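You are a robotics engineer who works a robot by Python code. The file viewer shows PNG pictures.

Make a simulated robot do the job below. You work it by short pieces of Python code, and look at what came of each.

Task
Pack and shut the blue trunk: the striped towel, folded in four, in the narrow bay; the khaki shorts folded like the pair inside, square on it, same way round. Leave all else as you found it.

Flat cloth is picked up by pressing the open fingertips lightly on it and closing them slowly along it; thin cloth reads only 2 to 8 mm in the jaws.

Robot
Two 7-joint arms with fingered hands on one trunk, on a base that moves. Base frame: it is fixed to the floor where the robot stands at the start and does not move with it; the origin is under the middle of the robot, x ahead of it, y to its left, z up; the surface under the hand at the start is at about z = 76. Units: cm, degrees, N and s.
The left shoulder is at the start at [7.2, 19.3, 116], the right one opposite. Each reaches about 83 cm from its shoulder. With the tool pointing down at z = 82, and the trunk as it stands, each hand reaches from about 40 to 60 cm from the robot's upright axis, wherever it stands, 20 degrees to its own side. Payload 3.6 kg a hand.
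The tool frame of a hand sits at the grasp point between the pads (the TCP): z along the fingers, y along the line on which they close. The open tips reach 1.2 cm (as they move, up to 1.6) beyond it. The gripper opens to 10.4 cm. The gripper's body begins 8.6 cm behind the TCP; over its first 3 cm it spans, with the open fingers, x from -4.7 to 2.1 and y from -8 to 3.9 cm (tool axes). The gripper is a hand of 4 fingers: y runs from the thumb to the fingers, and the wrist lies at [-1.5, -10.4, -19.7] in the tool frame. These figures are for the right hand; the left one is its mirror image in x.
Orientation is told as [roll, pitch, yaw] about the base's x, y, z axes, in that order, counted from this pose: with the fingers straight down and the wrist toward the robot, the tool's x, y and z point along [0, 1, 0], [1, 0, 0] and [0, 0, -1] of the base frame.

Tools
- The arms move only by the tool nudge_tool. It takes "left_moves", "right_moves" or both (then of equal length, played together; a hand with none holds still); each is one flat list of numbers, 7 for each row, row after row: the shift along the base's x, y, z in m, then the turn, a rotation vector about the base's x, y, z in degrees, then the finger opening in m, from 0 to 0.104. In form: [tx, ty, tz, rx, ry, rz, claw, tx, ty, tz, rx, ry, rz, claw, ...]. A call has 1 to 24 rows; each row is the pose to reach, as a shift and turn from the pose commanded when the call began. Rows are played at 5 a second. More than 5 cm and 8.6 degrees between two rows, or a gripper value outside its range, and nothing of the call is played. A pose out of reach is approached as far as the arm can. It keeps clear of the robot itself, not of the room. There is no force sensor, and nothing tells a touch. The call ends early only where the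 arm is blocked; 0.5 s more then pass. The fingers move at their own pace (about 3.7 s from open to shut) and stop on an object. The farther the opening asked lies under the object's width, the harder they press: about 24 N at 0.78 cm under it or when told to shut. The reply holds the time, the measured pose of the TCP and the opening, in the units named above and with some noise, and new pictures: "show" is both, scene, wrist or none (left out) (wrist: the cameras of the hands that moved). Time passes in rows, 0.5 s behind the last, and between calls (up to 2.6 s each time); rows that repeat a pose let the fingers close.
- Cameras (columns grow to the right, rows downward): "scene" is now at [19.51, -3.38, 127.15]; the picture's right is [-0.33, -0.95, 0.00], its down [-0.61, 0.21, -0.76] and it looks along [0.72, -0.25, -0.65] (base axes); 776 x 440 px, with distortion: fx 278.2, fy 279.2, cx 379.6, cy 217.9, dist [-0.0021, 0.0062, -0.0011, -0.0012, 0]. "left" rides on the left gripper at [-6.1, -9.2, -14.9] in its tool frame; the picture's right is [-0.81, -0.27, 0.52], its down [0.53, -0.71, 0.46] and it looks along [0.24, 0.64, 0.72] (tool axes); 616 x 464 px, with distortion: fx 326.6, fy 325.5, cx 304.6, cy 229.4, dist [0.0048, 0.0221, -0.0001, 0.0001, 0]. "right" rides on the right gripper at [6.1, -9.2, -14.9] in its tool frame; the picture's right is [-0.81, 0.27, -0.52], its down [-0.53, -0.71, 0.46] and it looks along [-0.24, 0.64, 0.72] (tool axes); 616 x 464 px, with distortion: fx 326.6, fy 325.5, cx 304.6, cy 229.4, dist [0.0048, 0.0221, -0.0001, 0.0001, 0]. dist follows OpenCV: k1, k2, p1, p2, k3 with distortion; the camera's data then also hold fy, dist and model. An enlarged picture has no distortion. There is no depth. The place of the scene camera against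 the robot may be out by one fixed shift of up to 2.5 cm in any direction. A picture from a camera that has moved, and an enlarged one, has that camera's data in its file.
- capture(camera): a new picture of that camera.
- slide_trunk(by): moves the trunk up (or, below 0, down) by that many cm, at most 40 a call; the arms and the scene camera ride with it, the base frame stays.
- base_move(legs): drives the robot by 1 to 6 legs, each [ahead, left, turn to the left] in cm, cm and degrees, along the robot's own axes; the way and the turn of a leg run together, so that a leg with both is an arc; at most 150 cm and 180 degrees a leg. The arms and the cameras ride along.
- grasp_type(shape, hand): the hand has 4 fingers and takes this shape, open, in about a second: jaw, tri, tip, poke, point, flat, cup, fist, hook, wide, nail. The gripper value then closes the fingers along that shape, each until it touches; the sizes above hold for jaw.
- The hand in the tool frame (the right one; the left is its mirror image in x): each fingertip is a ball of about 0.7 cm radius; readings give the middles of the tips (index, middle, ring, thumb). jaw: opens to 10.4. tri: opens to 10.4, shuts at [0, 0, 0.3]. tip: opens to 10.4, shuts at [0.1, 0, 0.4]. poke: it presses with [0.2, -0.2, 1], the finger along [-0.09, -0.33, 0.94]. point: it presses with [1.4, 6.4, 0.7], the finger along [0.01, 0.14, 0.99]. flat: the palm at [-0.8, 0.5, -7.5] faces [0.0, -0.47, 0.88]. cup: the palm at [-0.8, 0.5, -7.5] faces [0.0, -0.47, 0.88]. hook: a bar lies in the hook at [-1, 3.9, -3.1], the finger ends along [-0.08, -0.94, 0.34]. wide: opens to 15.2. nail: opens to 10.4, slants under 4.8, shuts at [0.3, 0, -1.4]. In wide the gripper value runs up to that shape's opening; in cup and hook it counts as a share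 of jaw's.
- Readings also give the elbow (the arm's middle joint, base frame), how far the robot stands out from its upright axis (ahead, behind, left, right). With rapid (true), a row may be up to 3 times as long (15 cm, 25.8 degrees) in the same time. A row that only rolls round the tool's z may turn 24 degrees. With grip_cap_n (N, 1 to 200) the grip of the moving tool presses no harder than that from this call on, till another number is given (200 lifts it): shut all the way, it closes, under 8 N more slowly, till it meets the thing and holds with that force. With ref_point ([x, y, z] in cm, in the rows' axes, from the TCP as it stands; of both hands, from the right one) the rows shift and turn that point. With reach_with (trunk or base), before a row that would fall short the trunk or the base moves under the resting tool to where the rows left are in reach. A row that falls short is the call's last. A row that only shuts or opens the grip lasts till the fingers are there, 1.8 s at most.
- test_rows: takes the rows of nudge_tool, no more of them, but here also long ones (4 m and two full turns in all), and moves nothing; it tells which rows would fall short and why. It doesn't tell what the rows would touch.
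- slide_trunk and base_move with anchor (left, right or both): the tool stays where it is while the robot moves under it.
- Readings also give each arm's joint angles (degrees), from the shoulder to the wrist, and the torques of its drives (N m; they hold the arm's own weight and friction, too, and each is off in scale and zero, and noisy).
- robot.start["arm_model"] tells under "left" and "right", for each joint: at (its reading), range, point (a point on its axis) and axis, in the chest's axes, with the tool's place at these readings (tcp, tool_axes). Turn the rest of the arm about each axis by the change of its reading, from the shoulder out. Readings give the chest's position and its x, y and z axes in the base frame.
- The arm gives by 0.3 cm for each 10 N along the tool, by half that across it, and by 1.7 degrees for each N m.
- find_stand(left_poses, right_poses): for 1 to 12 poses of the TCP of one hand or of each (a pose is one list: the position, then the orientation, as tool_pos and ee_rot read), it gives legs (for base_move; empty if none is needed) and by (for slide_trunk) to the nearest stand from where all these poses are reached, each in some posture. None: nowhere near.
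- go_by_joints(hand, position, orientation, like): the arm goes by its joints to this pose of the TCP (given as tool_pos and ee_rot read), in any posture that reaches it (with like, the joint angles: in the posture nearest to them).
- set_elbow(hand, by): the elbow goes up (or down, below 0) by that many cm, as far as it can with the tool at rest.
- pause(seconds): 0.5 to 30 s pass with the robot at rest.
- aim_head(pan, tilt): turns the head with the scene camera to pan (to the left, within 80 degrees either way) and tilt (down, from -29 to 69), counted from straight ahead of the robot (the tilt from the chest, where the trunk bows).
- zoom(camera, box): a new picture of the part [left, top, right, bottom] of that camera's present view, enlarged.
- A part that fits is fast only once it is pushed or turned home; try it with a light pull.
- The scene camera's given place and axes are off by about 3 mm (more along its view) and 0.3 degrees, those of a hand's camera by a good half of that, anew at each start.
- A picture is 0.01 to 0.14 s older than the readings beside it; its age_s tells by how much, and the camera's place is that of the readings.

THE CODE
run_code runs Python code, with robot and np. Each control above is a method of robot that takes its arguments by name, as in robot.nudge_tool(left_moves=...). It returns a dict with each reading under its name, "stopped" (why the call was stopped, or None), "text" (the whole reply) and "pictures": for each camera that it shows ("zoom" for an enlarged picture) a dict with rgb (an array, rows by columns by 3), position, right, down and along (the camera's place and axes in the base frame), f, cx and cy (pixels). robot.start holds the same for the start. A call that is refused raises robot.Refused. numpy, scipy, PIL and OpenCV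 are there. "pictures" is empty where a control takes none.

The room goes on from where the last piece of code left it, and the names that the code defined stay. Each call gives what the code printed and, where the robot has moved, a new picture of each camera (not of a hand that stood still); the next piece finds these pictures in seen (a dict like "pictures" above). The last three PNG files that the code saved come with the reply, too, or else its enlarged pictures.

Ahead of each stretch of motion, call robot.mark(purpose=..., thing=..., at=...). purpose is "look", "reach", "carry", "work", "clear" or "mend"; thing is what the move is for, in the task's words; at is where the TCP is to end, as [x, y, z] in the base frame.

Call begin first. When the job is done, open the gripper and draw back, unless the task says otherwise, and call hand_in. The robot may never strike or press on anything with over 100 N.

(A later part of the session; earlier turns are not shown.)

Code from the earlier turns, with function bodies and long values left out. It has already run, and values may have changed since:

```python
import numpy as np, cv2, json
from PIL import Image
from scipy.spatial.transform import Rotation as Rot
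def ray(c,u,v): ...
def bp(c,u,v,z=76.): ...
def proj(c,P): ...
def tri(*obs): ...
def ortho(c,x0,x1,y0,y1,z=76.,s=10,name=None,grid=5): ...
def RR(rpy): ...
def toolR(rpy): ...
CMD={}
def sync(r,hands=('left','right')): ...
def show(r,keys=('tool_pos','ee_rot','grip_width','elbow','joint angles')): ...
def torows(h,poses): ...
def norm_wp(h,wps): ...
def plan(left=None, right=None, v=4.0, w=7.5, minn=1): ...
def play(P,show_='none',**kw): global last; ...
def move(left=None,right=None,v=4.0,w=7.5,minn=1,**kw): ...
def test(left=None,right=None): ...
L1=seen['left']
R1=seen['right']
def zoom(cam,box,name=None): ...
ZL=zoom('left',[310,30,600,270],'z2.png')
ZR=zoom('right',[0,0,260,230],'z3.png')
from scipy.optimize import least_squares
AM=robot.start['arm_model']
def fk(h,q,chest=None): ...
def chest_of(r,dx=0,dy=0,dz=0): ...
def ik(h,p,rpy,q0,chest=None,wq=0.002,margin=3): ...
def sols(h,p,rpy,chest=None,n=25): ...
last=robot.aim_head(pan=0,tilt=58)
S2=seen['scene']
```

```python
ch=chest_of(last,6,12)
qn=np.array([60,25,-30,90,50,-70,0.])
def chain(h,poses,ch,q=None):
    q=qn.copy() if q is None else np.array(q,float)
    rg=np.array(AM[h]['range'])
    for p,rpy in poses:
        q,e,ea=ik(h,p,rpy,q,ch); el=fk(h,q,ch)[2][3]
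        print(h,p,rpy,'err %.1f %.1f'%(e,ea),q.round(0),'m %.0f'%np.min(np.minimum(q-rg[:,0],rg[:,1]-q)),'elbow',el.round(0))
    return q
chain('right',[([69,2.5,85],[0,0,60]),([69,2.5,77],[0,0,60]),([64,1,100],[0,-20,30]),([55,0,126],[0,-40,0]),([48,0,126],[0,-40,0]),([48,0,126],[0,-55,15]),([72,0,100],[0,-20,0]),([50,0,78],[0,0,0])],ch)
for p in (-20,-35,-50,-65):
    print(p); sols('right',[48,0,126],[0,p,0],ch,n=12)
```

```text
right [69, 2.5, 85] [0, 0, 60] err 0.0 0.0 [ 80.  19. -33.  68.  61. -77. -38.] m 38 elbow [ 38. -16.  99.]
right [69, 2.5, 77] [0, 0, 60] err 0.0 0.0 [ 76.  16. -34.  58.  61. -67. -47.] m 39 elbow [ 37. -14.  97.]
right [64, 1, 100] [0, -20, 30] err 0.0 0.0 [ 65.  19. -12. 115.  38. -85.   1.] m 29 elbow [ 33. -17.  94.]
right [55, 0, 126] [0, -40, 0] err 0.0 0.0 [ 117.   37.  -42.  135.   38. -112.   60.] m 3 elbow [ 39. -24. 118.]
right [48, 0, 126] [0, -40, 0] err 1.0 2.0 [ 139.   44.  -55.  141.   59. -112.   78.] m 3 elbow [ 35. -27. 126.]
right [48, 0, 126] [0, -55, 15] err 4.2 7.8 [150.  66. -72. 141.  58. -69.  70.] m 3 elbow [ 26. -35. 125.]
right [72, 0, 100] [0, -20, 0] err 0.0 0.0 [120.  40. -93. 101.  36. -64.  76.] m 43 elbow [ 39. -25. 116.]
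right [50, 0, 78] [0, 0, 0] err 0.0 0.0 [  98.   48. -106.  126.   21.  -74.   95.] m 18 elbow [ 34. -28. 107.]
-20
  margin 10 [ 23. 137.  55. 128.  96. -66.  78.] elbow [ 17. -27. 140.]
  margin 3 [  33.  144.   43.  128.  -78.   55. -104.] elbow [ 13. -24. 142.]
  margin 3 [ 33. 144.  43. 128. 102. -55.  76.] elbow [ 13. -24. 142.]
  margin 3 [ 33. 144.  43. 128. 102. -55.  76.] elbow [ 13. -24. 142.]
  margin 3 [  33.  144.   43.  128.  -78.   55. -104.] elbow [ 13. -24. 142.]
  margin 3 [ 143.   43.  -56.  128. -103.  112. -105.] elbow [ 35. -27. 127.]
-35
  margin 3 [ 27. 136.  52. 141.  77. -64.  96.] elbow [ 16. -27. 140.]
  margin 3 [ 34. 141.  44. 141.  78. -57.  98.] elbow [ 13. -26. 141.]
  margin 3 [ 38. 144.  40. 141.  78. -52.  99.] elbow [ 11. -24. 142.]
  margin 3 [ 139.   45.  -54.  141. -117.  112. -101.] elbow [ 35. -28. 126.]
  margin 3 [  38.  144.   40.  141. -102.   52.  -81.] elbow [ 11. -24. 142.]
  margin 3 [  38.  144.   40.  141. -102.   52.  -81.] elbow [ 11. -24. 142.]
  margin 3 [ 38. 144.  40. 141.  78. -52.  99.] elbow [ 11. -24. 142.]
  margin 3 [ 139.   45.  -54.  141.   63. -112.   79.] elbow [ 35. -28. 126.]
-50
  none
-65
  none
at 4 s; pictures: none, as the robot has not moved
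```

```python
for dz in (8,14):
    print('dz',dz); ch=chest_of(last,9,12,dz)
    chain('right',[([69,2.5,85],[0,0,60]),([69,2.5,77],[0,0,60]),([64,1,100],[0,-20,30]),([58,0,126],[0,-35,0]),([52,0,124],[0,-35,0]),([64,0,112],[0,-25,0]),([77,0,100],[0,-20,0]),([65,0,89],[0,-10,0]),([54,0,78],[0,0,0])],ch)
```

```text
dz 8
right [69, 2.5, 85] [0, 0, 60] err 0.0 0.0 [ 70.  21. -34.  70.  60. -69. -41.] m 44 elbow [ 38. -17. 103.]
right [69, 2.5, 77] [0, 0, 60] err 0.0 0.0 [ 68.  16. -35.  55.  61. -59. -52.] m 39 elbow [ 37. -14. 102.]
right [64, 1, 100] [0, -20, 30] err 0.0 0.0 [ 49.  16.  -8. 119.  33. -78.  -6.] m 25 elbow [ 29. -16.  97.]
right [58, 0, 126] [0, -35, 0] err 0.0 0.0 [ 104.   38.  -42.  141.   32. -112.   61.] m 3 elbow [ 42. -25. 120.]
right [52, 0, 124] [0, -35, 0] err 3.5 6.7 [ 128.   43.  -62.  141.   53. -110.   80.] m 3 elbow [ 40. -27. 129.]
right [64, 0, 112] [0, -25, 0] err 0.0 0.0 [109.  49. -76. 130.  29. -86.  77.] m 14 elbow [ 39. -29. 121.]
right [77, 0, 100] [0, -20, 0] err 0.0 0.0 [101.  37. -82.  93.  24. -61.  71.] m 51 elbow [ 42. -24. 116.]
right [65, 0, 89] [0, -10, 0] err 0.0 0.0 [ 90.  43. -87. 109.  18. -67.  81.] m 35 elbow [ 38. -27. 112.]
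right [54, 0, 78] [0, 0, 0] err 0.0 0.0 [ 77.  44. -93. 112.  10. -68.  88.] m 32 elbow [ 34. -27. 108.]
dz 14
right [69, 2.5, 85] [0, 0, 60] err 0.0 0.0 [ 68.  17. -34.  59.  60. -62. -49.] m 40 elbow [ 37. -15. 108.]
right [69, 2.5, 77] [0, 0, 60] err 0.0 0.0 [ 71.   9. -32.  34.  65. -51. -68.] m 32 elbow [ 39. -10. 109.]
right [64, 1, 100] [0, -20, 30] err 0.0 0.0 [ 41.   7.  -2. 115.  30. -73. -20.] m 29 elbow [ 26. -11. 100.]
right [58, 0, 126] [0, -35, 0] err 1.5 2.3 [  67.  -20.   -7.  141.  -23. -109.  -12.] m 3 elbow [ 37.   4. 109.]
right [52, 0, 124] [0, -35, 0] err 6.0 7.6 [  65.  -20.  -17.  141.  -33. -112.   -9.] m 3 elbow [ 36.   4. 108.]
right [64, 0, 112] [0, -25, 0] err 0.0 0.0 [ 48. -15.  -4. 130. -14. -86.  -6.] m 8 elbow [ 29.   1. 102.]
right [77, 0, 100] [0, -20, 0] err 0.0 0.0 [ 57. -11.   1.  89. -10. -60.  -1.] m 12 elbow [ 33.  -1. 104.]
right [65, 0, 89] [0, -10, 0] err 0.0 0.0 [ 36. -11.  -0. 101. -10. -62.  -2.] m 12 elbow [ 23.  -1. 100.]
right [54, 0, 78] [0, 0, 0] err 0.0 0.0 [ 20. -11.  -1. 101. -10. -56.  -2.] m 12 elbow [15. -1. 99.]
at 4 s; pictures: none, as the robot has not moved
```

```python
robot.mark(purpose='reach',thing='striped towel',at=[68,2,92])
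last=robot.base_move(legs=[[3,12,0]]); show(last)
q,e,ea=ik('right',[67,1.5,92],[0,0,60],[75,25,-40,70,60,-75,-30]); print(q.round(0),e,ea)
last=robot.go_by_joints(hand='right',position=[67,1.5,92],orientation=[0,0,60],like=[float(x) for x in q]); show(last); sync(last)
Rh=robot.capture(camera='right')['pictures']['right']
robot.mark(purpose='reach',thing='striped towel',at=[54,18.7,83])
r=move(left=[([53.5,18.7,83],[0,0,17],5.0)],right=[([68,2,83],[0,0,66],5.0)])
print(r['left_fingertips'],r['right_fingertips'])
```

```text
t 5.7 stopped: None
  left [46.87, 43.81, 97.99] [0.0, 0.0, 0.1] 6.94 [15.4, 59.2, 103.4] [39.9, 64.0, 7.0, 131.6, 58.8, -90.6, 33.8]
  right [54.92, -2.16, 96.01] [0.0, 0.0, 0.1] 7.11 [31.8, -26.5, 128.3] [-27.2, 138.6, 48.0, 121.3, 61.3, -55.1, 89.9]
  base [2.63, 11.7, 0.0] chest [8.36, 11.74, 116.96] trunk [-39.3, 14.3] out [59.0, 26.0, 55.0, 46.0]
[ 88.  22. -36.  68.  66. -81. -34.] 0.0001737715029742238 0.0005319527559650188
t 11.6 stopped: None
  left [46.88, 43.8, 98.02] [0.0, 0.0, 0.1] 6.94 [15.5, 59.2, 103.4] [40.0, 64.0, 7.0, 131.6, 58.8, -90.7, 33.8]
  right [67.01, 1.55, 92.02] [0.0, 0.1, 60.0] 7.11 [37.0, -17.1, 103.0] [88.4, 21.1, -35.5, 67.6, 65.7, -81.5, -34.3]
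  base [2.64, 11.72, 0.0] chest [8.37, 11.73, 116.93] trunk [-39.3, 14.3] out [71.0, 26.0, 55.0, 36.0]
t 13.7 stopped: None
  left [53.54, 18.67, 82.99] [0.1, -0.1, 17.0] 5.04 [28.1, 39.2, 91.7] [61.8, 19.2, -48.2, 112.5, 3.9, -103.9, 63.7]
  right [67.93, 1.94, 82.99] [-0.1, 0.0, 66.1] 4.9 [36.9, -14.5, 101.1] [85.4, 16.2, -36.3, 52.1, 67.1, -73.8, -52.0]
  base [2.64, 11.72, 0.0] chest [8.35, 11.73, 116.93] trunk [-39.3, 14.3] out [71.0, 26.0, 34.0, 34.0]
[[-0.56, 3.2, 0.36], [1.07, 3.24, 0.45], [2.71, 3.29, -0.01], [-0.06, -3.31, 0.29]] [[0.56, 3.15, 0.33], [-1.03, 3.29, 0.33], [-2.68, 3.25, -0.02], [-0.01, -3.25, 0.27]]
at 14 s; pictures: scene, right, left
```

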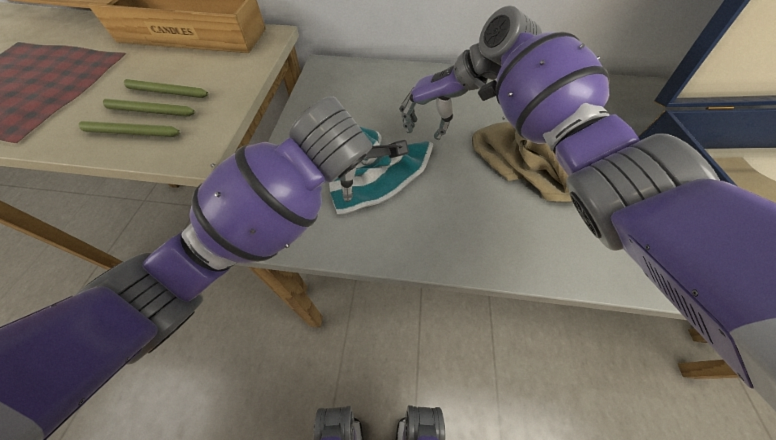

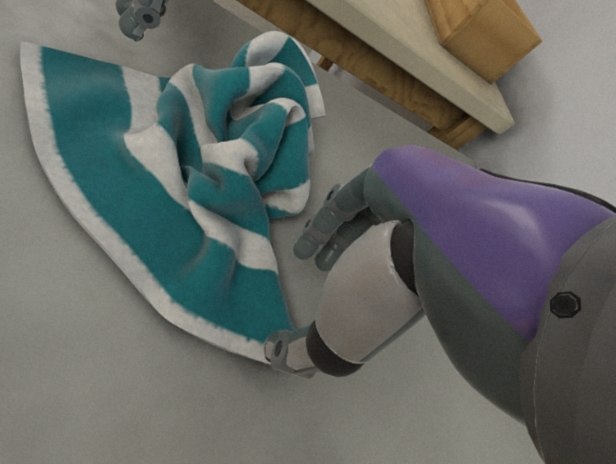

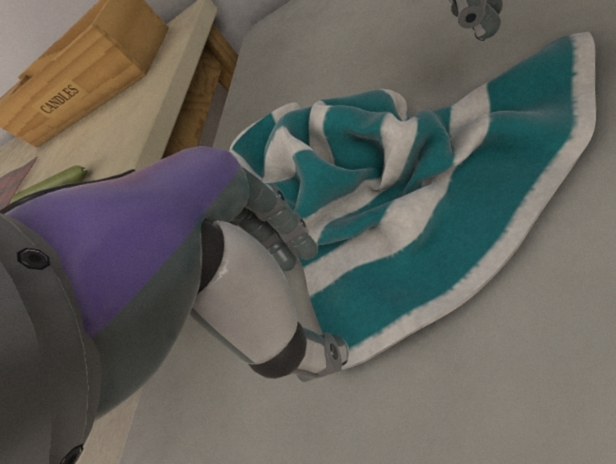

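```python
L3=seen['left'];R3=seen['right']
A=zoom('right',[0,20,120,110],'z1.png'); B=zoom('left',[496,10,616,100],'z2.png')
Image.fromarray(Rh['rgb']).save('z3.png')
```

```text
at 14 s; pictures: z1.png, z2.png, z3.png
```

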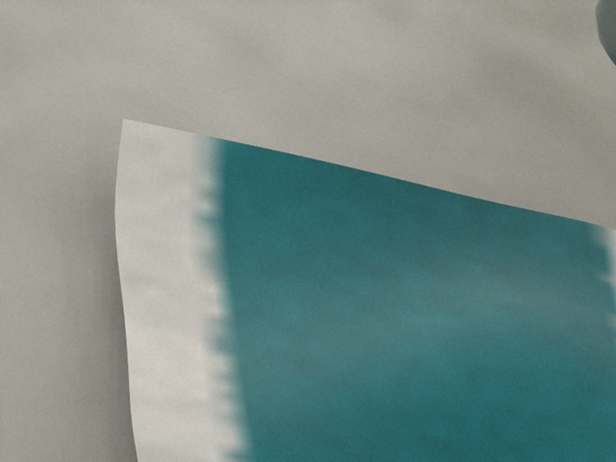

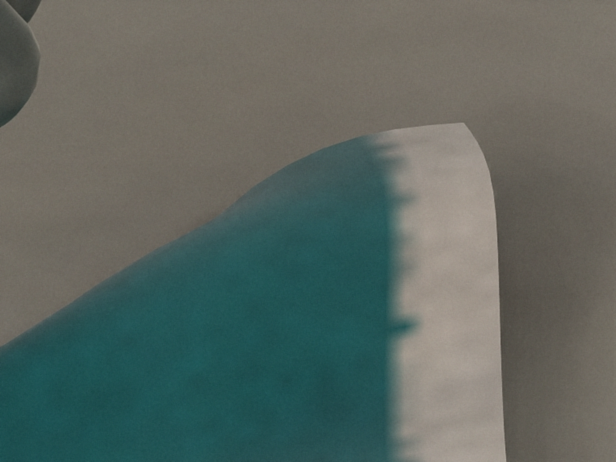

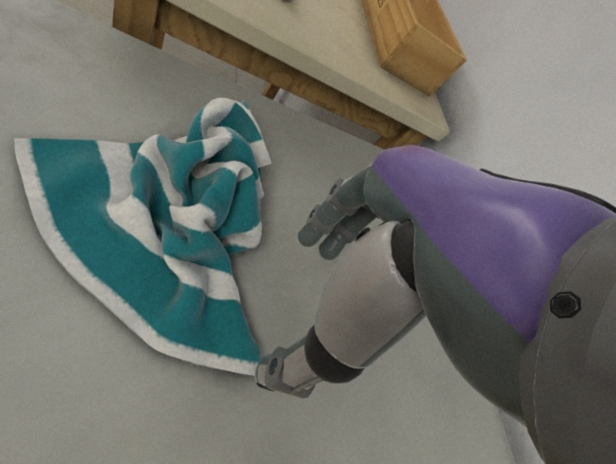

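```python
print('near',tri((A,123,119),(ZL,361,428),(Rh,14,138)))
print('far',tri((B,465,123),(ZR,394,334),(ZL,478,42)))
def patch(c,x,y,z,half,s=8):
    g=np.arange(-half,half,1/s);X,Y=np.meshgrid(x+g,y+g,indexing='ij')
    uv=proj(c,np.stack([X.ravel(),Y.ravel(),np.full(X.size,z)],1)).astype(np.float32)
    if '_g' not in c: c['_g']=cv2.GaussianBlur(c['rgb'].astype(np.float32).mean(2),(0,0),0.8)
    return cv2.remap(c['_g'],uv[:,0].reshape(X.shape),uv[:,1].reshape(X.shape),cv2.INTER_LINEAR)
def sweep(c1,c2,x,y,half=3,zs=np.arange(74,80,0.05),hp=8,lp=1.0):
    sc=[]
    for z in zs:
        a,b=[patch(c,x,y,z,half) for c in (c1,c2)]
        a,b=[cv2.GaussianBlur(p,(0,0),lp)-cv2.GaussianBlur(p,(0,0),hp) for p in (a,b)]
        a-=a.mean();b-=b.mean();sc.append((a*b).sum()/np.sqrt((a*a).sum()*(b*b).sum()+1e-9))
    i=int(np.argmax(sc));return round(float(zs[i]),2),round(float(sc[i]),2)
for xy in [(54,0),(52,3),(58,-2),(49,8)]:
    print('table',xy,[sweep(a,b,*xy,half=3.5,lp=2) for a,b in ((L3,R3),(L3,Rh),(R3,R1),(L3,R1),(L1,R3))])
for xy in [(52.5,16),(57.5,17),(68,0),(66,1),(68,5.5)]:
    print('cloth',xy,[sweep(a,b,*xy,half=1.5) for a,b in ((L3,R3),(L3,Rh),(ZL,R3),(L3,ZR))])
a=ortho(L3,45,78,-6,26,z=76.4,s=20,grid=2); b=ortho(R3,45,78,-6,26,z=76.4,s=20,grid=2)
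Image.fromarray(np.hstack([a,b])).save('o1.png')
```

```text
near (array([50.53, 20.31, 76.73]), [0.02, 0.02, 0.03])
far (array([70.98, -1.57, 76.4 ]), [0.13, 0.1, 0.2])
table (54, 0) [(79.95, -0.03), (77.8, -0.0), (74.45, 0.09), (74.0, -0.06), (74.0, -0.05)]
table (52, 3) [(79.95, 0.1), (79.95, 0.05), (74.0, 0.03), (74.0, -0.07), (79.95, 0.25)]
table (58, -2) [(79.0, 0.0), (79.0, 0.0), (77.9, 0.04), (78.7, 0.68), (79.05, -0.01)]
table (49, 8) [(74.0, 0.0), (74.0, 0.05), (74.0, 0.0), (79.95, 0.0), (75.55, -0.02)]
cloth (52.5, 16) [(77.0, 0.96), (77.05, 0.97), (76.85, 0.96), (74.0, 0.0)]
cloth (57.5, 17) [(76.75, 0.97), (76.75, 0.98), (76.65, 0.97), (74.0, 0.0)]
cloth (68, 0) [(76.35, 0.77), (76.25, 0.86), (76.55, 0.84), (76.35, 0.84)]
cloth (66, 1) [(76.15, 0.94), (76.0, 0.95), (76.35, 0.98), (76.1, 0.94)]
cloth (68, 5.5) [(77.15, 0.87), (77.05, 0.89), (77.25, 0.79), (77.0, 0.82)]
at 14 s; pictures: o1.png
```

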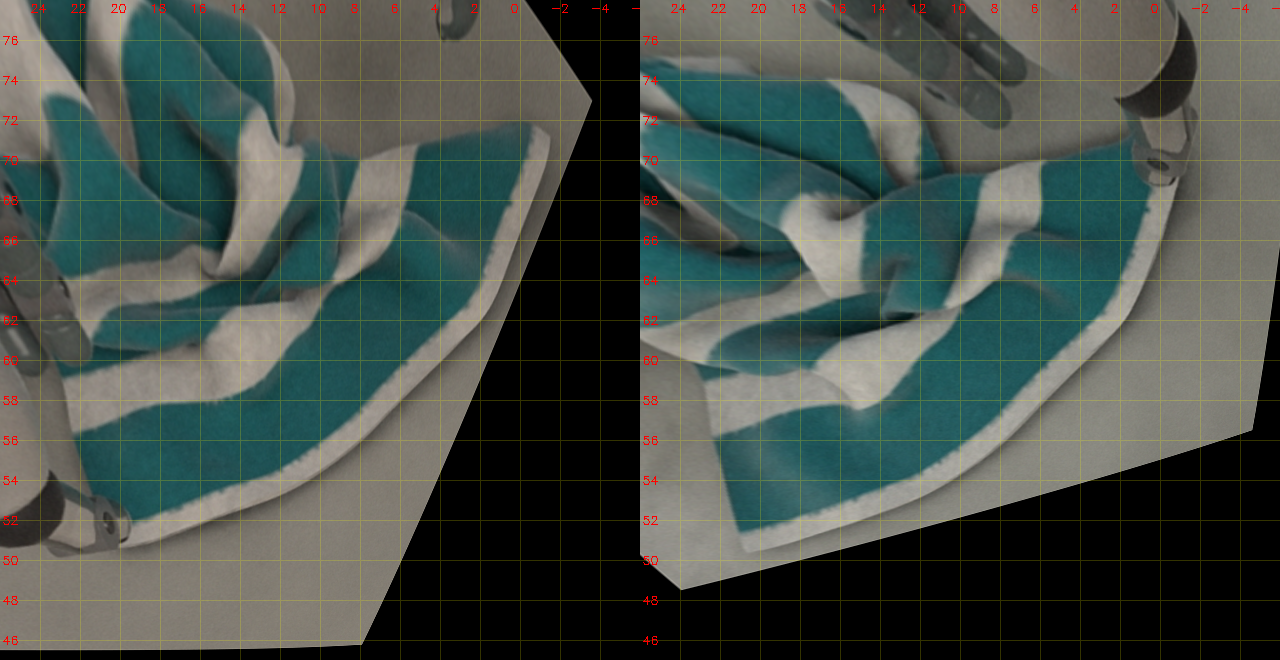

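```python
def zoom_at(cam,c,P,half=60,name=None):
    u,v=proj(c,P)[0]; H,W=c['rgb'].shape[:2]; hv=half*H/W
    u=np.clip(u,half,W-half); v=np.clip(v,hv,H-hv)
    return zoom(cam,[u-half,v-hv,u+half,v+hv],name)
out=[]
for P in ([73.5,6,76],[53,9,76]):
    a=zoom_at('left',L3,P); b=zoom_at('right',R3,P)
    print(P,sweep(a,b,P[0],P[1],half=1.5,lp=1,hp=6,zs=np.arange(74.5,77.5,.05)))
    ims=[]
    for c in (a,b):
        p=patch(c,P[0],P[1],76,4,s=40); p=cv2.GaussianBlur(p,(0,0),3)-cv2.GaussianBlur(p,(0,0),30); ims.append(np.clip(128+p*25,0,255))
    out.append(np.hstack(ims))
Image.fromarray(np.vstack(out).astype(np.uint8)).save('o1.png')
```

```text
[73.5, 6, 76] (75.3, 0.69)
[53, 9, 76] (77.1, 0.23)
at 14 s; pictures: o1.png
```

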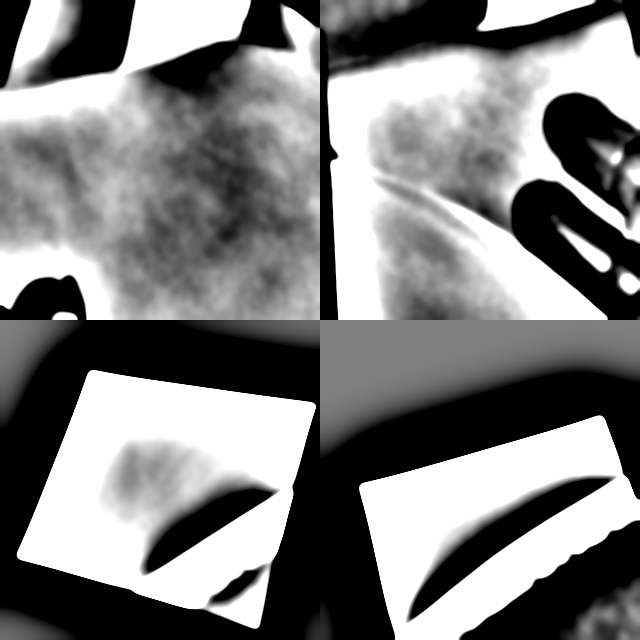

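```python
def bandp(c,x,y,z,half,s=30,lo=2,hi=12):
    p=patch(c,x,y,z,half,s=s); return (cv2.GaussianBlur(p,(0,0),lo)-cv2.GaussianBlur(p,(0,0),hi))
def match(c1,c2,x,y,z=76,h1=1.0,h2=2.6,s=30):
    t=bandp(c1,x,y,z,h1+1,s)[s:-s,s:-s]; im=np.clip(bandp(c2,x,y,z,h2+1,s)[s:-s,s:-s],-3*t.std(),3*t.std())
    m=cv2.matchTemplate(im,t,cv2.TM_CCOEFF_NORMED); i,j=np.unravel_index(m.argmax(),m.shape)
    d=np.array([i,j])/s-(h2-h1)
    p,e=tri((c1,*proj(c1,[x,y,z])[0]),(c2,*proj(c2,[x+d[0],y+d[1],z])[0]))
    return p,e,round(float(m.max()),2)
a=zoom_at('left',L3,[73,6,76]); b=zoom_at('right',R3,[73,6,76])
for xy in [(72.5,8),(72,7),(73,4.5),(73.5,5),(72.5,8.5)]: print(xy,match(a,b,*xy))
```

```text
(72.5, 8) (array([72.  ,  7.62, 75.69]), [0.69, 0.69], 0.45)
(72, 7) (array([69.64,  7.32, 78.11]), [0.07, 0.07], 0.8)
(73, 4.5) (array([73.03,  4.44, 75.88]), [0.09, 0.09], 0.85)
(73.5, 5) (array([73.53,  4.94, 75.88]), [0.08, 0.08], 0.65)
(72.5, 8.5) (array([71.98,  8.11, 75.69]), [0.7, 0.7], 0.5)
at 14 s; pictures: 031_zoom.png, 032_zoom.png
```

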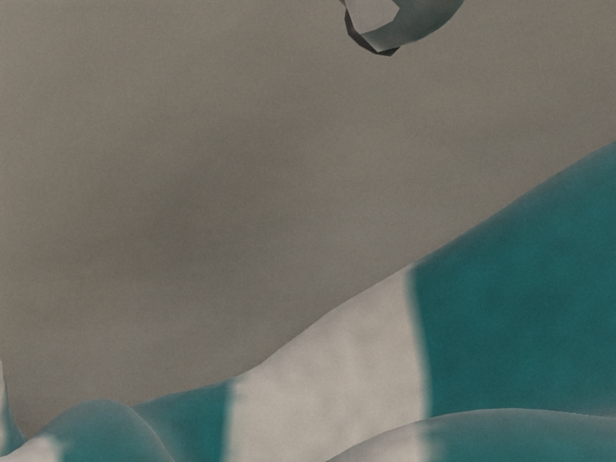

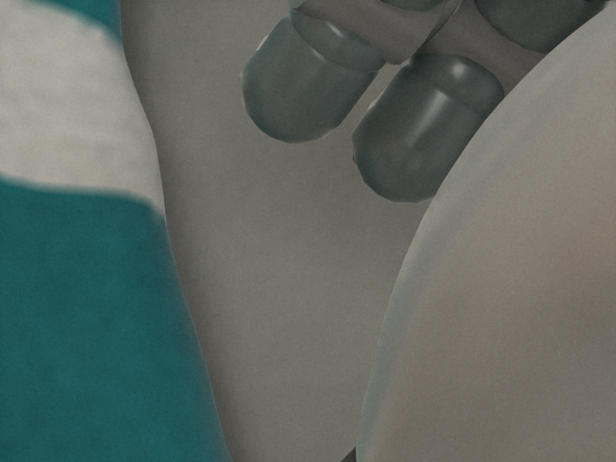

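```python
TZ=75.9
def lean(yaw,a,h='right',pitch=0):
    # lean about the closing line so that the wrist goes toward the index side
    s=1 if h=='right' else -1
    return RR([0,0,yaw])*RR([-s*a,0,0])*RR([0,pitch,0])
Rr=lean(76,4); print(Rr.as_euler('xyz',degrees=True), Rr.apply([0,0,1]))
print(ik('right',[67.9,2.5,77],Rr.as_euler('xyz',degrees=True),last['right_joint angles']))
robot.mark(purpose='reach',thing='striped towel',at=[67.9,2.5,77.1])
r=move(left=[([54.1,18.4,78.5],[0,0,18],4.2),([54.1,18.4,77.15],None,4.2)],right=[([67.9,2.5,78.5],Rr,4.2),([67.9,2.5,77.15],None,4.2)],v=[2.0,0.6])
def tips(r):
    for h in ('left','right'): print(h,r[h+'_fingertips'],r[h+'_joint torques'])
tips(r)
```

```text
[-4.  0. 76.] [-0.06768441  0.01687562  0.99756405]
(array([ 84.96723283,  11.50119329, -36.65504529,  38.44860116,
        69.38651867, -69.06507982, -72.50353993]), np.float64(0.000869731025029967), np.float64(0.0016124631909324194))
t 15.4 stopped: None
  left [54.12, 18.4, 77.43] [0.0, -0.4, 17.8] 4.31 [26.6, 39.1, 90.69] [58.4, 19.1, -51.0, 105.0, 0.4, -94.5, 67.0]
  right [67.96, 2.6, 77.55] [-4.0, -0.5, 75.9] 4.03 [37.2, -12.0, 100.9] [85.2, 11.6, -36.5, 38.6, 69.7, -69.3, -72.3]
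  base [2.63, 11.72, 0.0] chest [8.25, 11.74, 117.0] trunk [-39.3, 14.3] out [70.0, 26.0, 34.0, 31.0]
left [[-0.56, 2.79, 0.41], [1.14, 2.74, 0.3], [2.66, 2.94, -0.01], [0.01, -2.94, 0.29]] [8.95, -0.37, 2.98, 3.62, -0.18, 0.18, 0.0]
right [[0.56, 2.54, 0.33], [-1.09, 2.77, 0.35], [-2.74, 2.89, -0.05], [0.05, -2.96, 0.23]] [13.63, 1.32, 1.51, 2.48, 0.1, 0.17, 0.04]
at 15 s; pictures: scene, right, left
```

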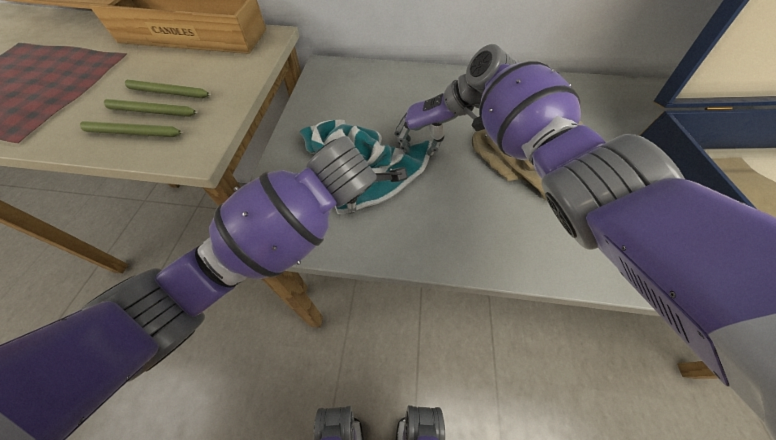

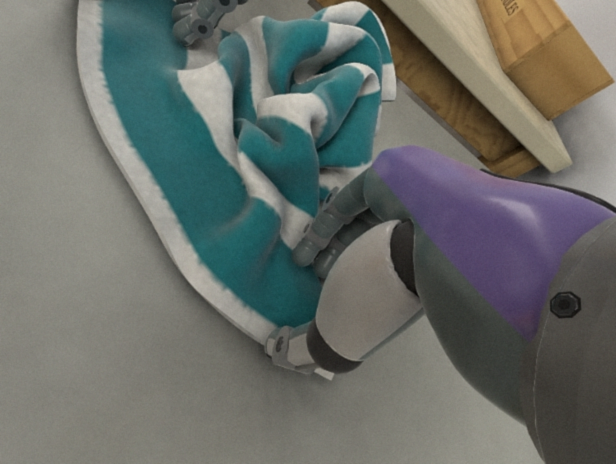

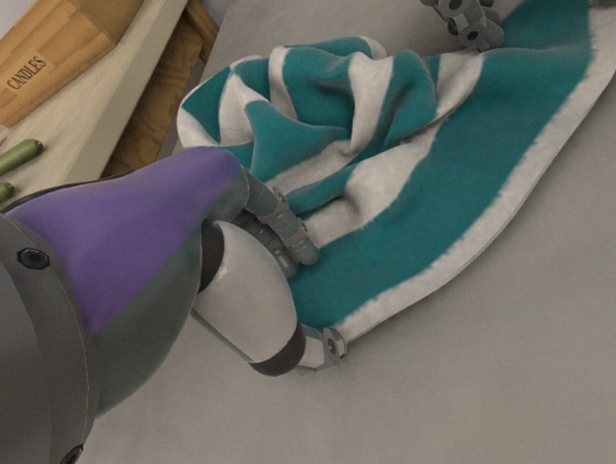

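```python
def close(hs,dz=0.0,g1=0.0,step=0.42,hold=3,dxy=None,**kw):
    P={}
    n=int(max(np.ceil((CMD[h][2]-g1)/step) for h in hs))
    for h in hs:
        p,R,g=CMD[h]; d=dz[h] if isinstance(dz,dict) else dz
        s=np.zeros(3) if dxy is None else np.r_[dxy[h],0]
        P[h]=[[p+np.array([0,0,d])*min(1,(i+1)/2)+s*(i+1)/n,R,g+(g1-g)*(i+1)/n] for i in range(n)]
        P[h]+=[P[h][-1]]*hold
    r=play(P,**kw); show(r); tips(r); return r
r=close(['left','right'],dz={'left':0.08,'right':0.15})
```

```text
t 19.0 stopped: None
  left [54.09, 18.37, 77.45] [0.0, -0.2, 17.8] 0.62 [26.6, 39.1, 90.69] [58.4, 19.1, -51.0, 105.1, 0.5, -94.7, 66.9]
  right [67.97, 2.6, 77.63] [-4.0, -0.3, 75.8] 0.67 [37.2, -12.1, 100.9] [85.2, 11.6, -36.6, 38.9, 69.5, -69.4, -71.9]
  base [2.64, 11.72, 0.0] chest [8.26, 11.74, 116.99] trunk [-39.3, 14.3] out [70.0, 26.0, 34.0, 31.0]
left [[-0.57, 1.03, 0.4], [1.1, 0.89, 0.31], [2.74, 0.59, -0.04], [-0.1, -0.49, 0.08]] [9.34, -0.41, 2.91, 2.68, -0.16, 0.23, -0.02]
right [[0.68, 1.11, 0.44], [-1.07, 1.0, 0.31], [-2.72, 0.72, -0.04], [0.21, -0.37, 0.11]] [13.83, 1.26, 1.28, 2.67, 0.2, 0.03, 0.13]
at 19 s; pictures: scene, right, left
```

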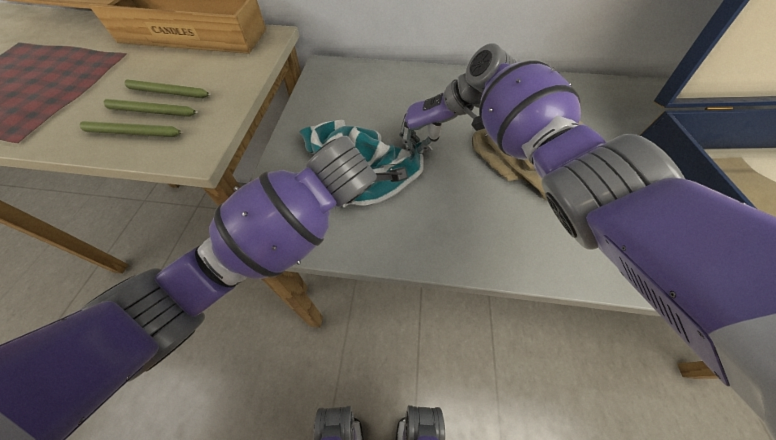

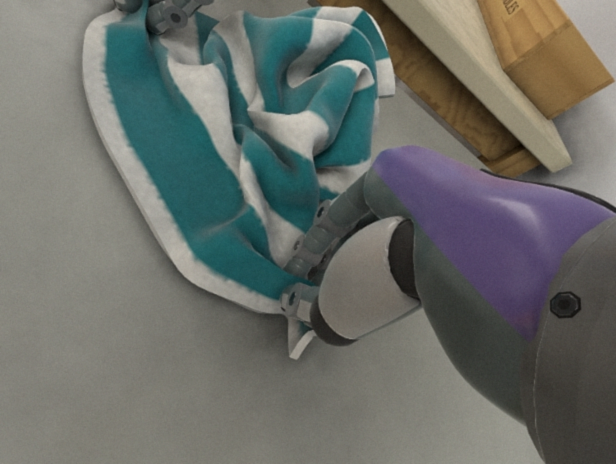

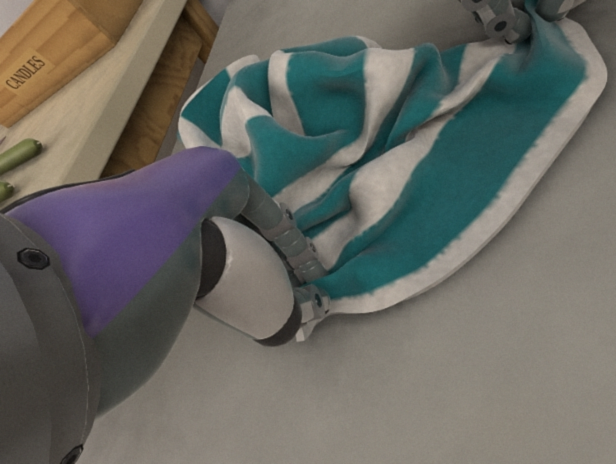

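```python
Lw=[([54.5,19,85],[0,0,18]),([57,24,102],[0,-15,5]),([58,25.8,127],[0,-45,0]),([53,25.8,124],[0,-40,0]),([77,25.8,100],[0,-25,0]),([55,25.8,78],[0,0,0])]
Rw=[([66.5,2.5,85],[0,0,65]),([61,2.2,102],[0,-15,30]),([58,2.2,127],[0,-45,0]),([53,2.2,124],[0,-40,0]),([77,2.2,100],[0,-25,0]),([55,2.2,78],[0,0,0])]
test(Lw,Rw)
chain('left',Lw,chest_of(last),last['left_joint angles']);chain('right',Rw,chest_of(last),last['right_joint angles'])
```

```text
every row is in reach
left fingertips at the last pose, as now bent (base frame): [[56.0, 25.2, 77.6], [55.9, 26.9, 77.7], [55.5, 28.5, 78.0], [54.5, 25.7, 77.9]]
right fingertips at the last pose, as now bent (base frame): [[56.1, 2.8, 77.6], [56.0, 1.0, 77.7], [55.7, -0.6, 78.0], [54.6, 2.3, 77.9]]
left [54.5, 19, 85] [0, 0, 18] err 0.0 0.0 [  65.   19.  -47.  112.    6. -106.   63.] m 9 elbow [29. 39. 93.]
left [57, 24, 102] [0, -15, 5] err 0.0 0.0 [  78.   28.  -36.  126.   18. -108.   48.] m 7 elbow [33. 44. 99.]
left [58, 25.8, 127] [0, -45, 0] err 0.0 0.0 [ 102.   28.  -28.  127.   21. -104.   39.] m 11 elbow [ 38.  45. 110.]
left [53, 25.8, 124] [0, -40, 0] err 0.0 0.0 [ 105.   35.  -32.  136.   31. -112.   50.] m 3 elbow [ 36.  48. 112.]
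left [77, 25.8, 100] [0, -25, 0] err 0.0 0.0 [ 90.  25. -46.  81.  18. -63.  40.] m 48 elbow [ 36.  42. 104.]
left [55, 25.8, 78] [0, 0, 0] err 0.0 0.0 [ 62.  39. -52. 110.  20. -76.  54.] m 34 elbow [25. 49. 95.]
right [66.5, 2.5, 85] [0, 0, 65] err 0.0 0.0 [ 83.  18. -35.  61.  65. -77. -45.] m 38 elbow [ 36. -16. 100.]
right [61, 2.2, 102] [0, -15, 30] err 0.0 0.0 [ 73.  21. -18. 112.  40. -91.   7.] m 24 elbow [ 33. -18.  97.]
right [58, 2.2, 127] [0, -45, 0] err 0.0 0.0 [  99.   11.  -25.  125.    5. -109.   28.] m 6 elbow [ 40. -12. 108.]
right [53, 2.2, 124] [0, -40, 0] err 0.0 0.0 [ 115.   33.  -46.  134.   32. -112.   62.] m 3 elbow [ 37. -23. 116.]
right [77, 2.2, 100] [0, -25, 0] err 0.0 0.0 [ 98.  24. -60.  79.  20. -63.  52.] m 47 elbow [ 38. -18. 107.]
right [55, 2.2, 78] [0, 0, 0] err 0.0 0.0 [ 74.  37. -68. 108.  21. -77.  67.] m 36 elbow [ 30. -24.  98.]
at 19 s; pictures: scene
```

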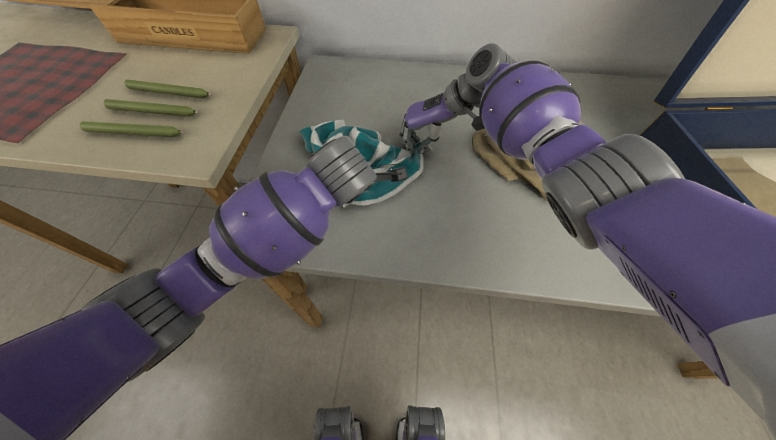

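```python
robot.mark(purpose='work',thing='striped towel',at=[56,14,127])
r=move(left=[([54.5,19,85],[0,0,18]),([57,24,102],[0,-15,5]),([56,25.8,127],[0,-45,0])],
       right=[([66.5,2.5,85],[0,0,65]),([61,2.2,102],[0,-15,30]),([56,2.2,127],[0,-45,0])],v=[2,3,3.2])
last=robot.aim_head(pan=0,tilt=36)
```

```text
t 23.1 stopped: None
  left [55.95, 25.84, 126.96] [0.2, -44.8, -0.1] 0.0 [37.8, 44.5, 110.5] [102.3, 27.9, -26.7, 130.6, 21.6, -108.3, 39.5]
  right [55.95, 2.14, 126.98] [-0.1, -45.0, -0.2] 0.5 [39.7, -16.7, 111.0] [104.5, 20.1, -31.9, 128.9, 14.2, -112.1, 40.3]
  base [2.63, 11.72, 0.0] chest [8.36, 11.73, 116.93] trunk [-39.3, 14.3] out [56.0, 26.0, 40.0, 36.0]
at 24 s; pictures: scene, right, left
```

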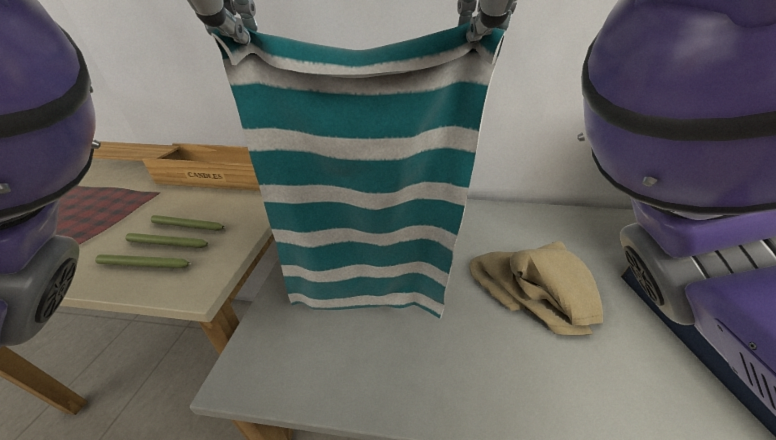

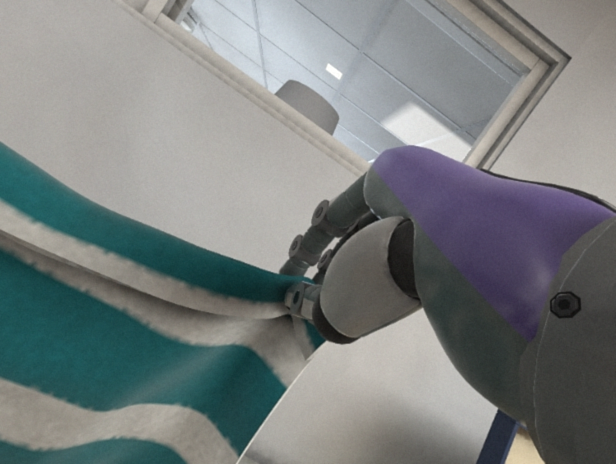

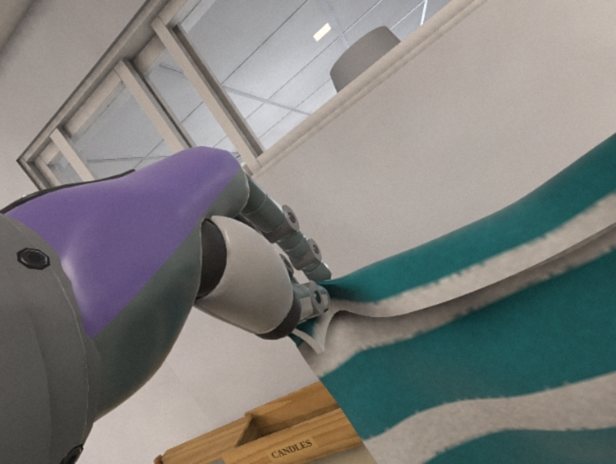

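```python
SOFF=np.array([-1.0,-0.25,0.0])
def fixs(c):
    c=dict(c); c['position']=np.array(c['position'])+SOFF; return c
def szoom(box,name=None): return fixs(zoom('scene',box,name))
S4=fixs(seen['scene']); print(S4['position'])
Z=szoom([270,250,470,350],'z1.png'); Z2=szoom([180,0,530,200],'z2.png')
def bpx(c,u,v,x):
    o,d=ray(c,u,v); return o+d*(x-o[0])/d[0]
for uv in [(290,303),(441,318),(365,306),(213,33),(505,30),(365,75),(365,50)]:
    print(uv,bpx(S4,*uv,56.5).round(1),bp(S4,*uv,76.2).round(1))
for v in [75,95,135,160,190,210,230,245,268,280,296,306]: print(v,bpx(S4,365,v,56.5).round(1))
tips(last)
```

```text
[ 22.41  11.51 127.9 ]
(290, 303) [56.5 29.  82.7] [61.4 31.5 76.2]
(441, 318) [56.5 -1.  77.9] [57.7 -1.5 76.2]
(365, 306) [56.5 14.4 81.8] [60.7 14.8 76.2]
(213, 33) [ 56.5  28.5 126.3] [1154.2  577.2   76.2]
(505, 30) [ 56.5  -1.2 126.7] [1438.6 -515.9   76.2]
(365, 75) [ 56.5  13.2 122.6] [352.7  27.6  76.2]
(365, 50) [ 56.5  13.1 124.9] [614.1  39.1  76.2]
75 [ 56.5  13.2 122.6]
95 [ 56.5  13.2 120.5]
135 [ 56.5  13.4 115.9]
160 [ 56.5  13.5 112.5]
190 [ 56.5  13.6 108. ]
210 [ 56.5  13.7 104.6]
230 [ 56.5  13.9 100.8]
245 [56.5 14.  97.7]
268 [56.5 14.1 92.4]
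280 [56.5 14.2 89.4]
296 [56.5 14.3 84.9]
306 [56.5 14.4 81.8]
left [[-0.74, 1.09, 0.51], [1.12, 0.72, 0.39], [2.68, 0.19, 0.01], [-0.1, -0.48, 0.08]] [12.56, 0.79, 3.66, -1.18, -0.76, 0.89, 0.0]
right [[0.82, 1.07, 0.43], [-1.02, 1.08, 0.41], [-2.77, 0.5, 0.03], [0.0, -0.24, -0.02]] [13.01, 0.41, 4.03, -1.16, -0.54, 0.82, 0.19]
at 27 s; pictures: z1.png, z2.png
```

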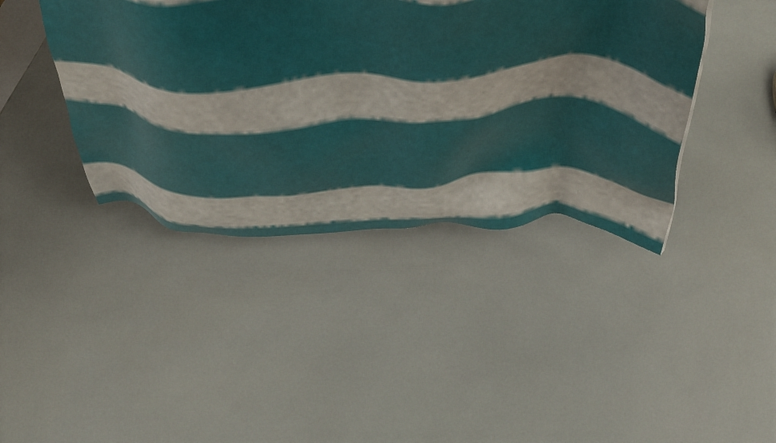

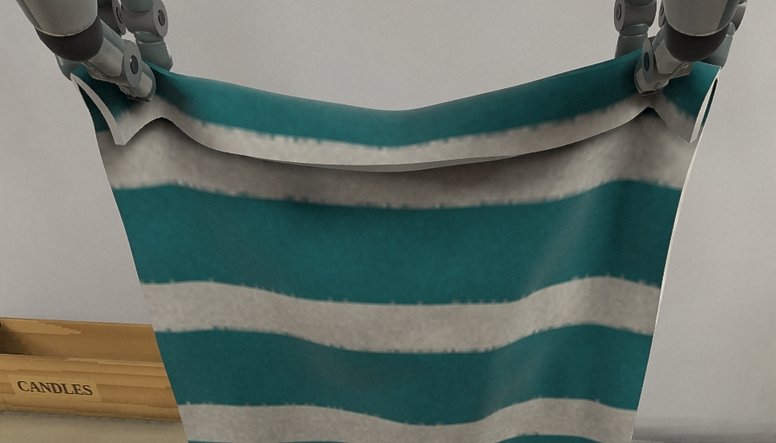

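```python
Lw=[([50,26,123],[0,-42,0]),([54,26.1,118],[0,-40,0]),([77,26.1,96],[0,-25,0])]
Rw=[([50,2,123],[0,-42,0]),([54,1.9,118],[0,-40,0]),([77,1.9,96],[0,-25,0])]
t=test(Lw,Rw)
if 'every row' in t['text']:
    robot.mark(purpose='work',thing='striped towel',at=[77,14,96])
    r=move(Lw,Rw,v=[1.5,1.6,2.0])
```

```text
every row is in reach
left fingertips at the last pose, as now bent (base frame): [[78.2, 25.4, 96.0], [77.9, 27.3, 96.0], [77.2, 28.8, 96.1], [76.7, 26.0, 95.7]]
right fingertips at the last pose, as now bent (base frame): [[78.2, 2.6, 96.1], [78.2, 0.7, 96.1], [77.4, -1.0, 96.2], [76.8, 1.9, 95.9]]
t 34.2 stopped: None
  left [77.02, 26.08, 95.91] [0.0, -25.0, 0.0] 0.0 [35.9, 43.7, 103.51] [89.6, 28.1, -53.8, 80.1, 18.1, -57.4, 47.3]
  right [77.02, 1.9, 95.95] [-0.1, -25.2, 0.2] 0.31 [38.0, -19.3, 108.0] [101.1, 27.4, -73.7, 78.7, 20.7, -56.8, 63.1]
  base [2.64, 11.72, 0.0] chest [8.35, 11.72, 116.94] trunk [-39.3, 14.3] out [78.0, 26.0, 40.0, 39.0]
at 34 s; pictures: scene, right, left
```

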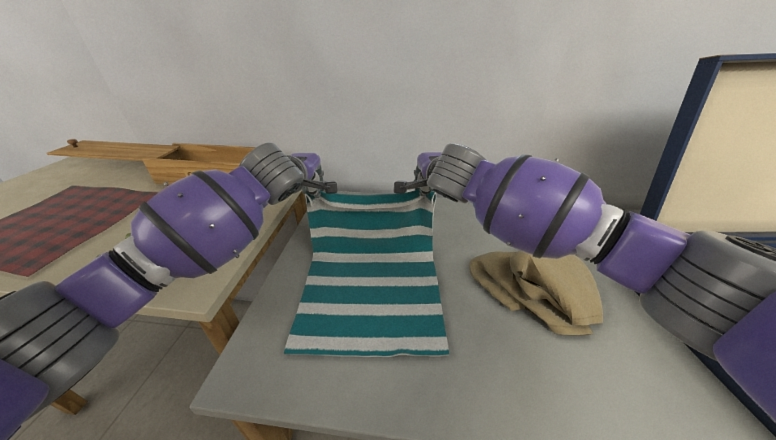

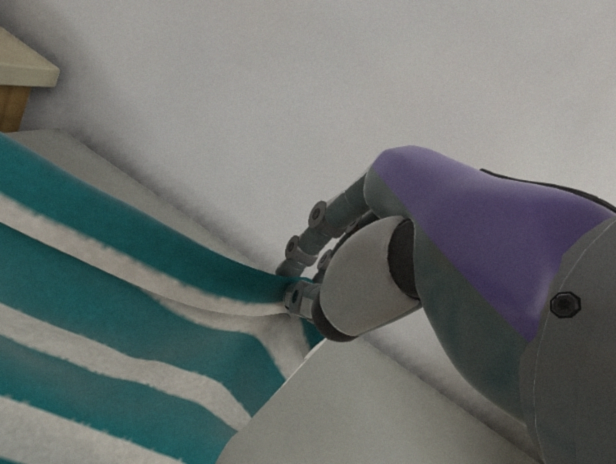

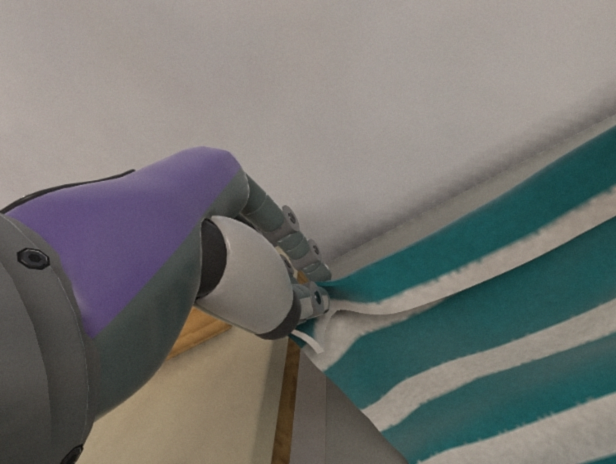

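```python
Z=szoom([250,230,480,370],'z1.png')
ortho(Z,44,82,-8,36,z=76.3,s=20,name='o1.png',grid=2)
```

```text
at 36 s; pictures: z1.png, o1.png
```

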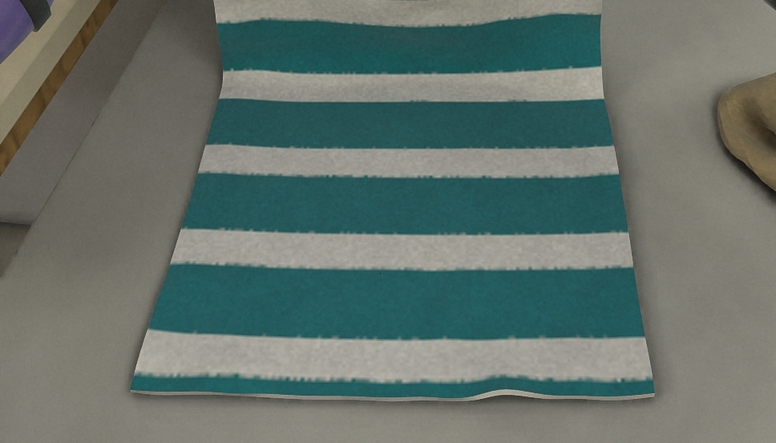

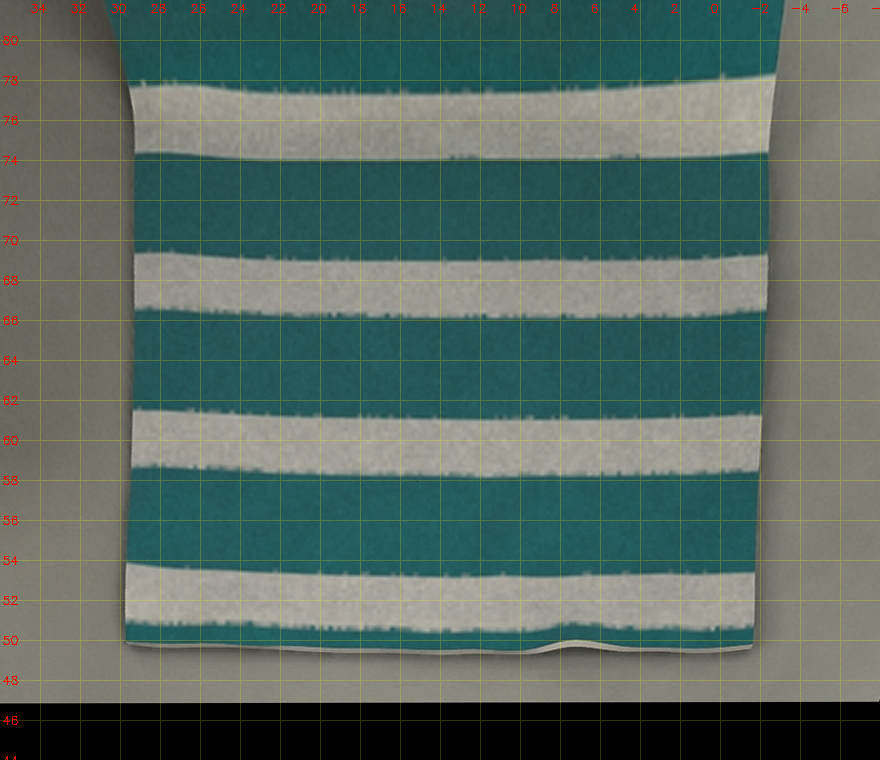

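```python
robot.mark(purpose='work',thing='striped towel',at=[54.3,14.5,78.6])
r=move([([66,26.4,90],[0,-12,0]),([57,26.6,82],[0,0,0]),([54.3,26.6,78.8],[0,0,0])],
       [([66,2.2,90],[0,-12,0]),([57,2.4,82],[0,0,0]),([54.3,2.4,78.8],[0,0,0])],v=[2,2,1.2])
last=robot.aim_head(pan=0,tilt=52)
Z=szoom([260,110,500,260],'z1.png')
ortho(Z,44,82,-8,36,z=76.6,s=20,name='o1.png',grid=2)
```

```text
t 39.6 stopped: None
  left [54.21, 26.52, 78.86] [-0.2, -0.2, 0.1] 0.0 [25.9, 50.9, 97.7] [66.0, 44.0, -57.9, 113.1, 22.6, -74.9, 59.8]
  right [54.26, 2.35, 78.78] [0.0, 0.0, 0.1] 0.28 [31.6, -25.2, 101.5] [83.8, 39.7, -80.6, 110.9, 24.7, -75.4, 75.6]
  base [2.64, 11.72, 0.0] chest [8.33, 11.72, 116.93] trunk [-39.3, 14.3] out [56.0, 26.0, 46.0, 44.0]
at 41 s; pictures: scene, right, left, z1.png, o1.png
```

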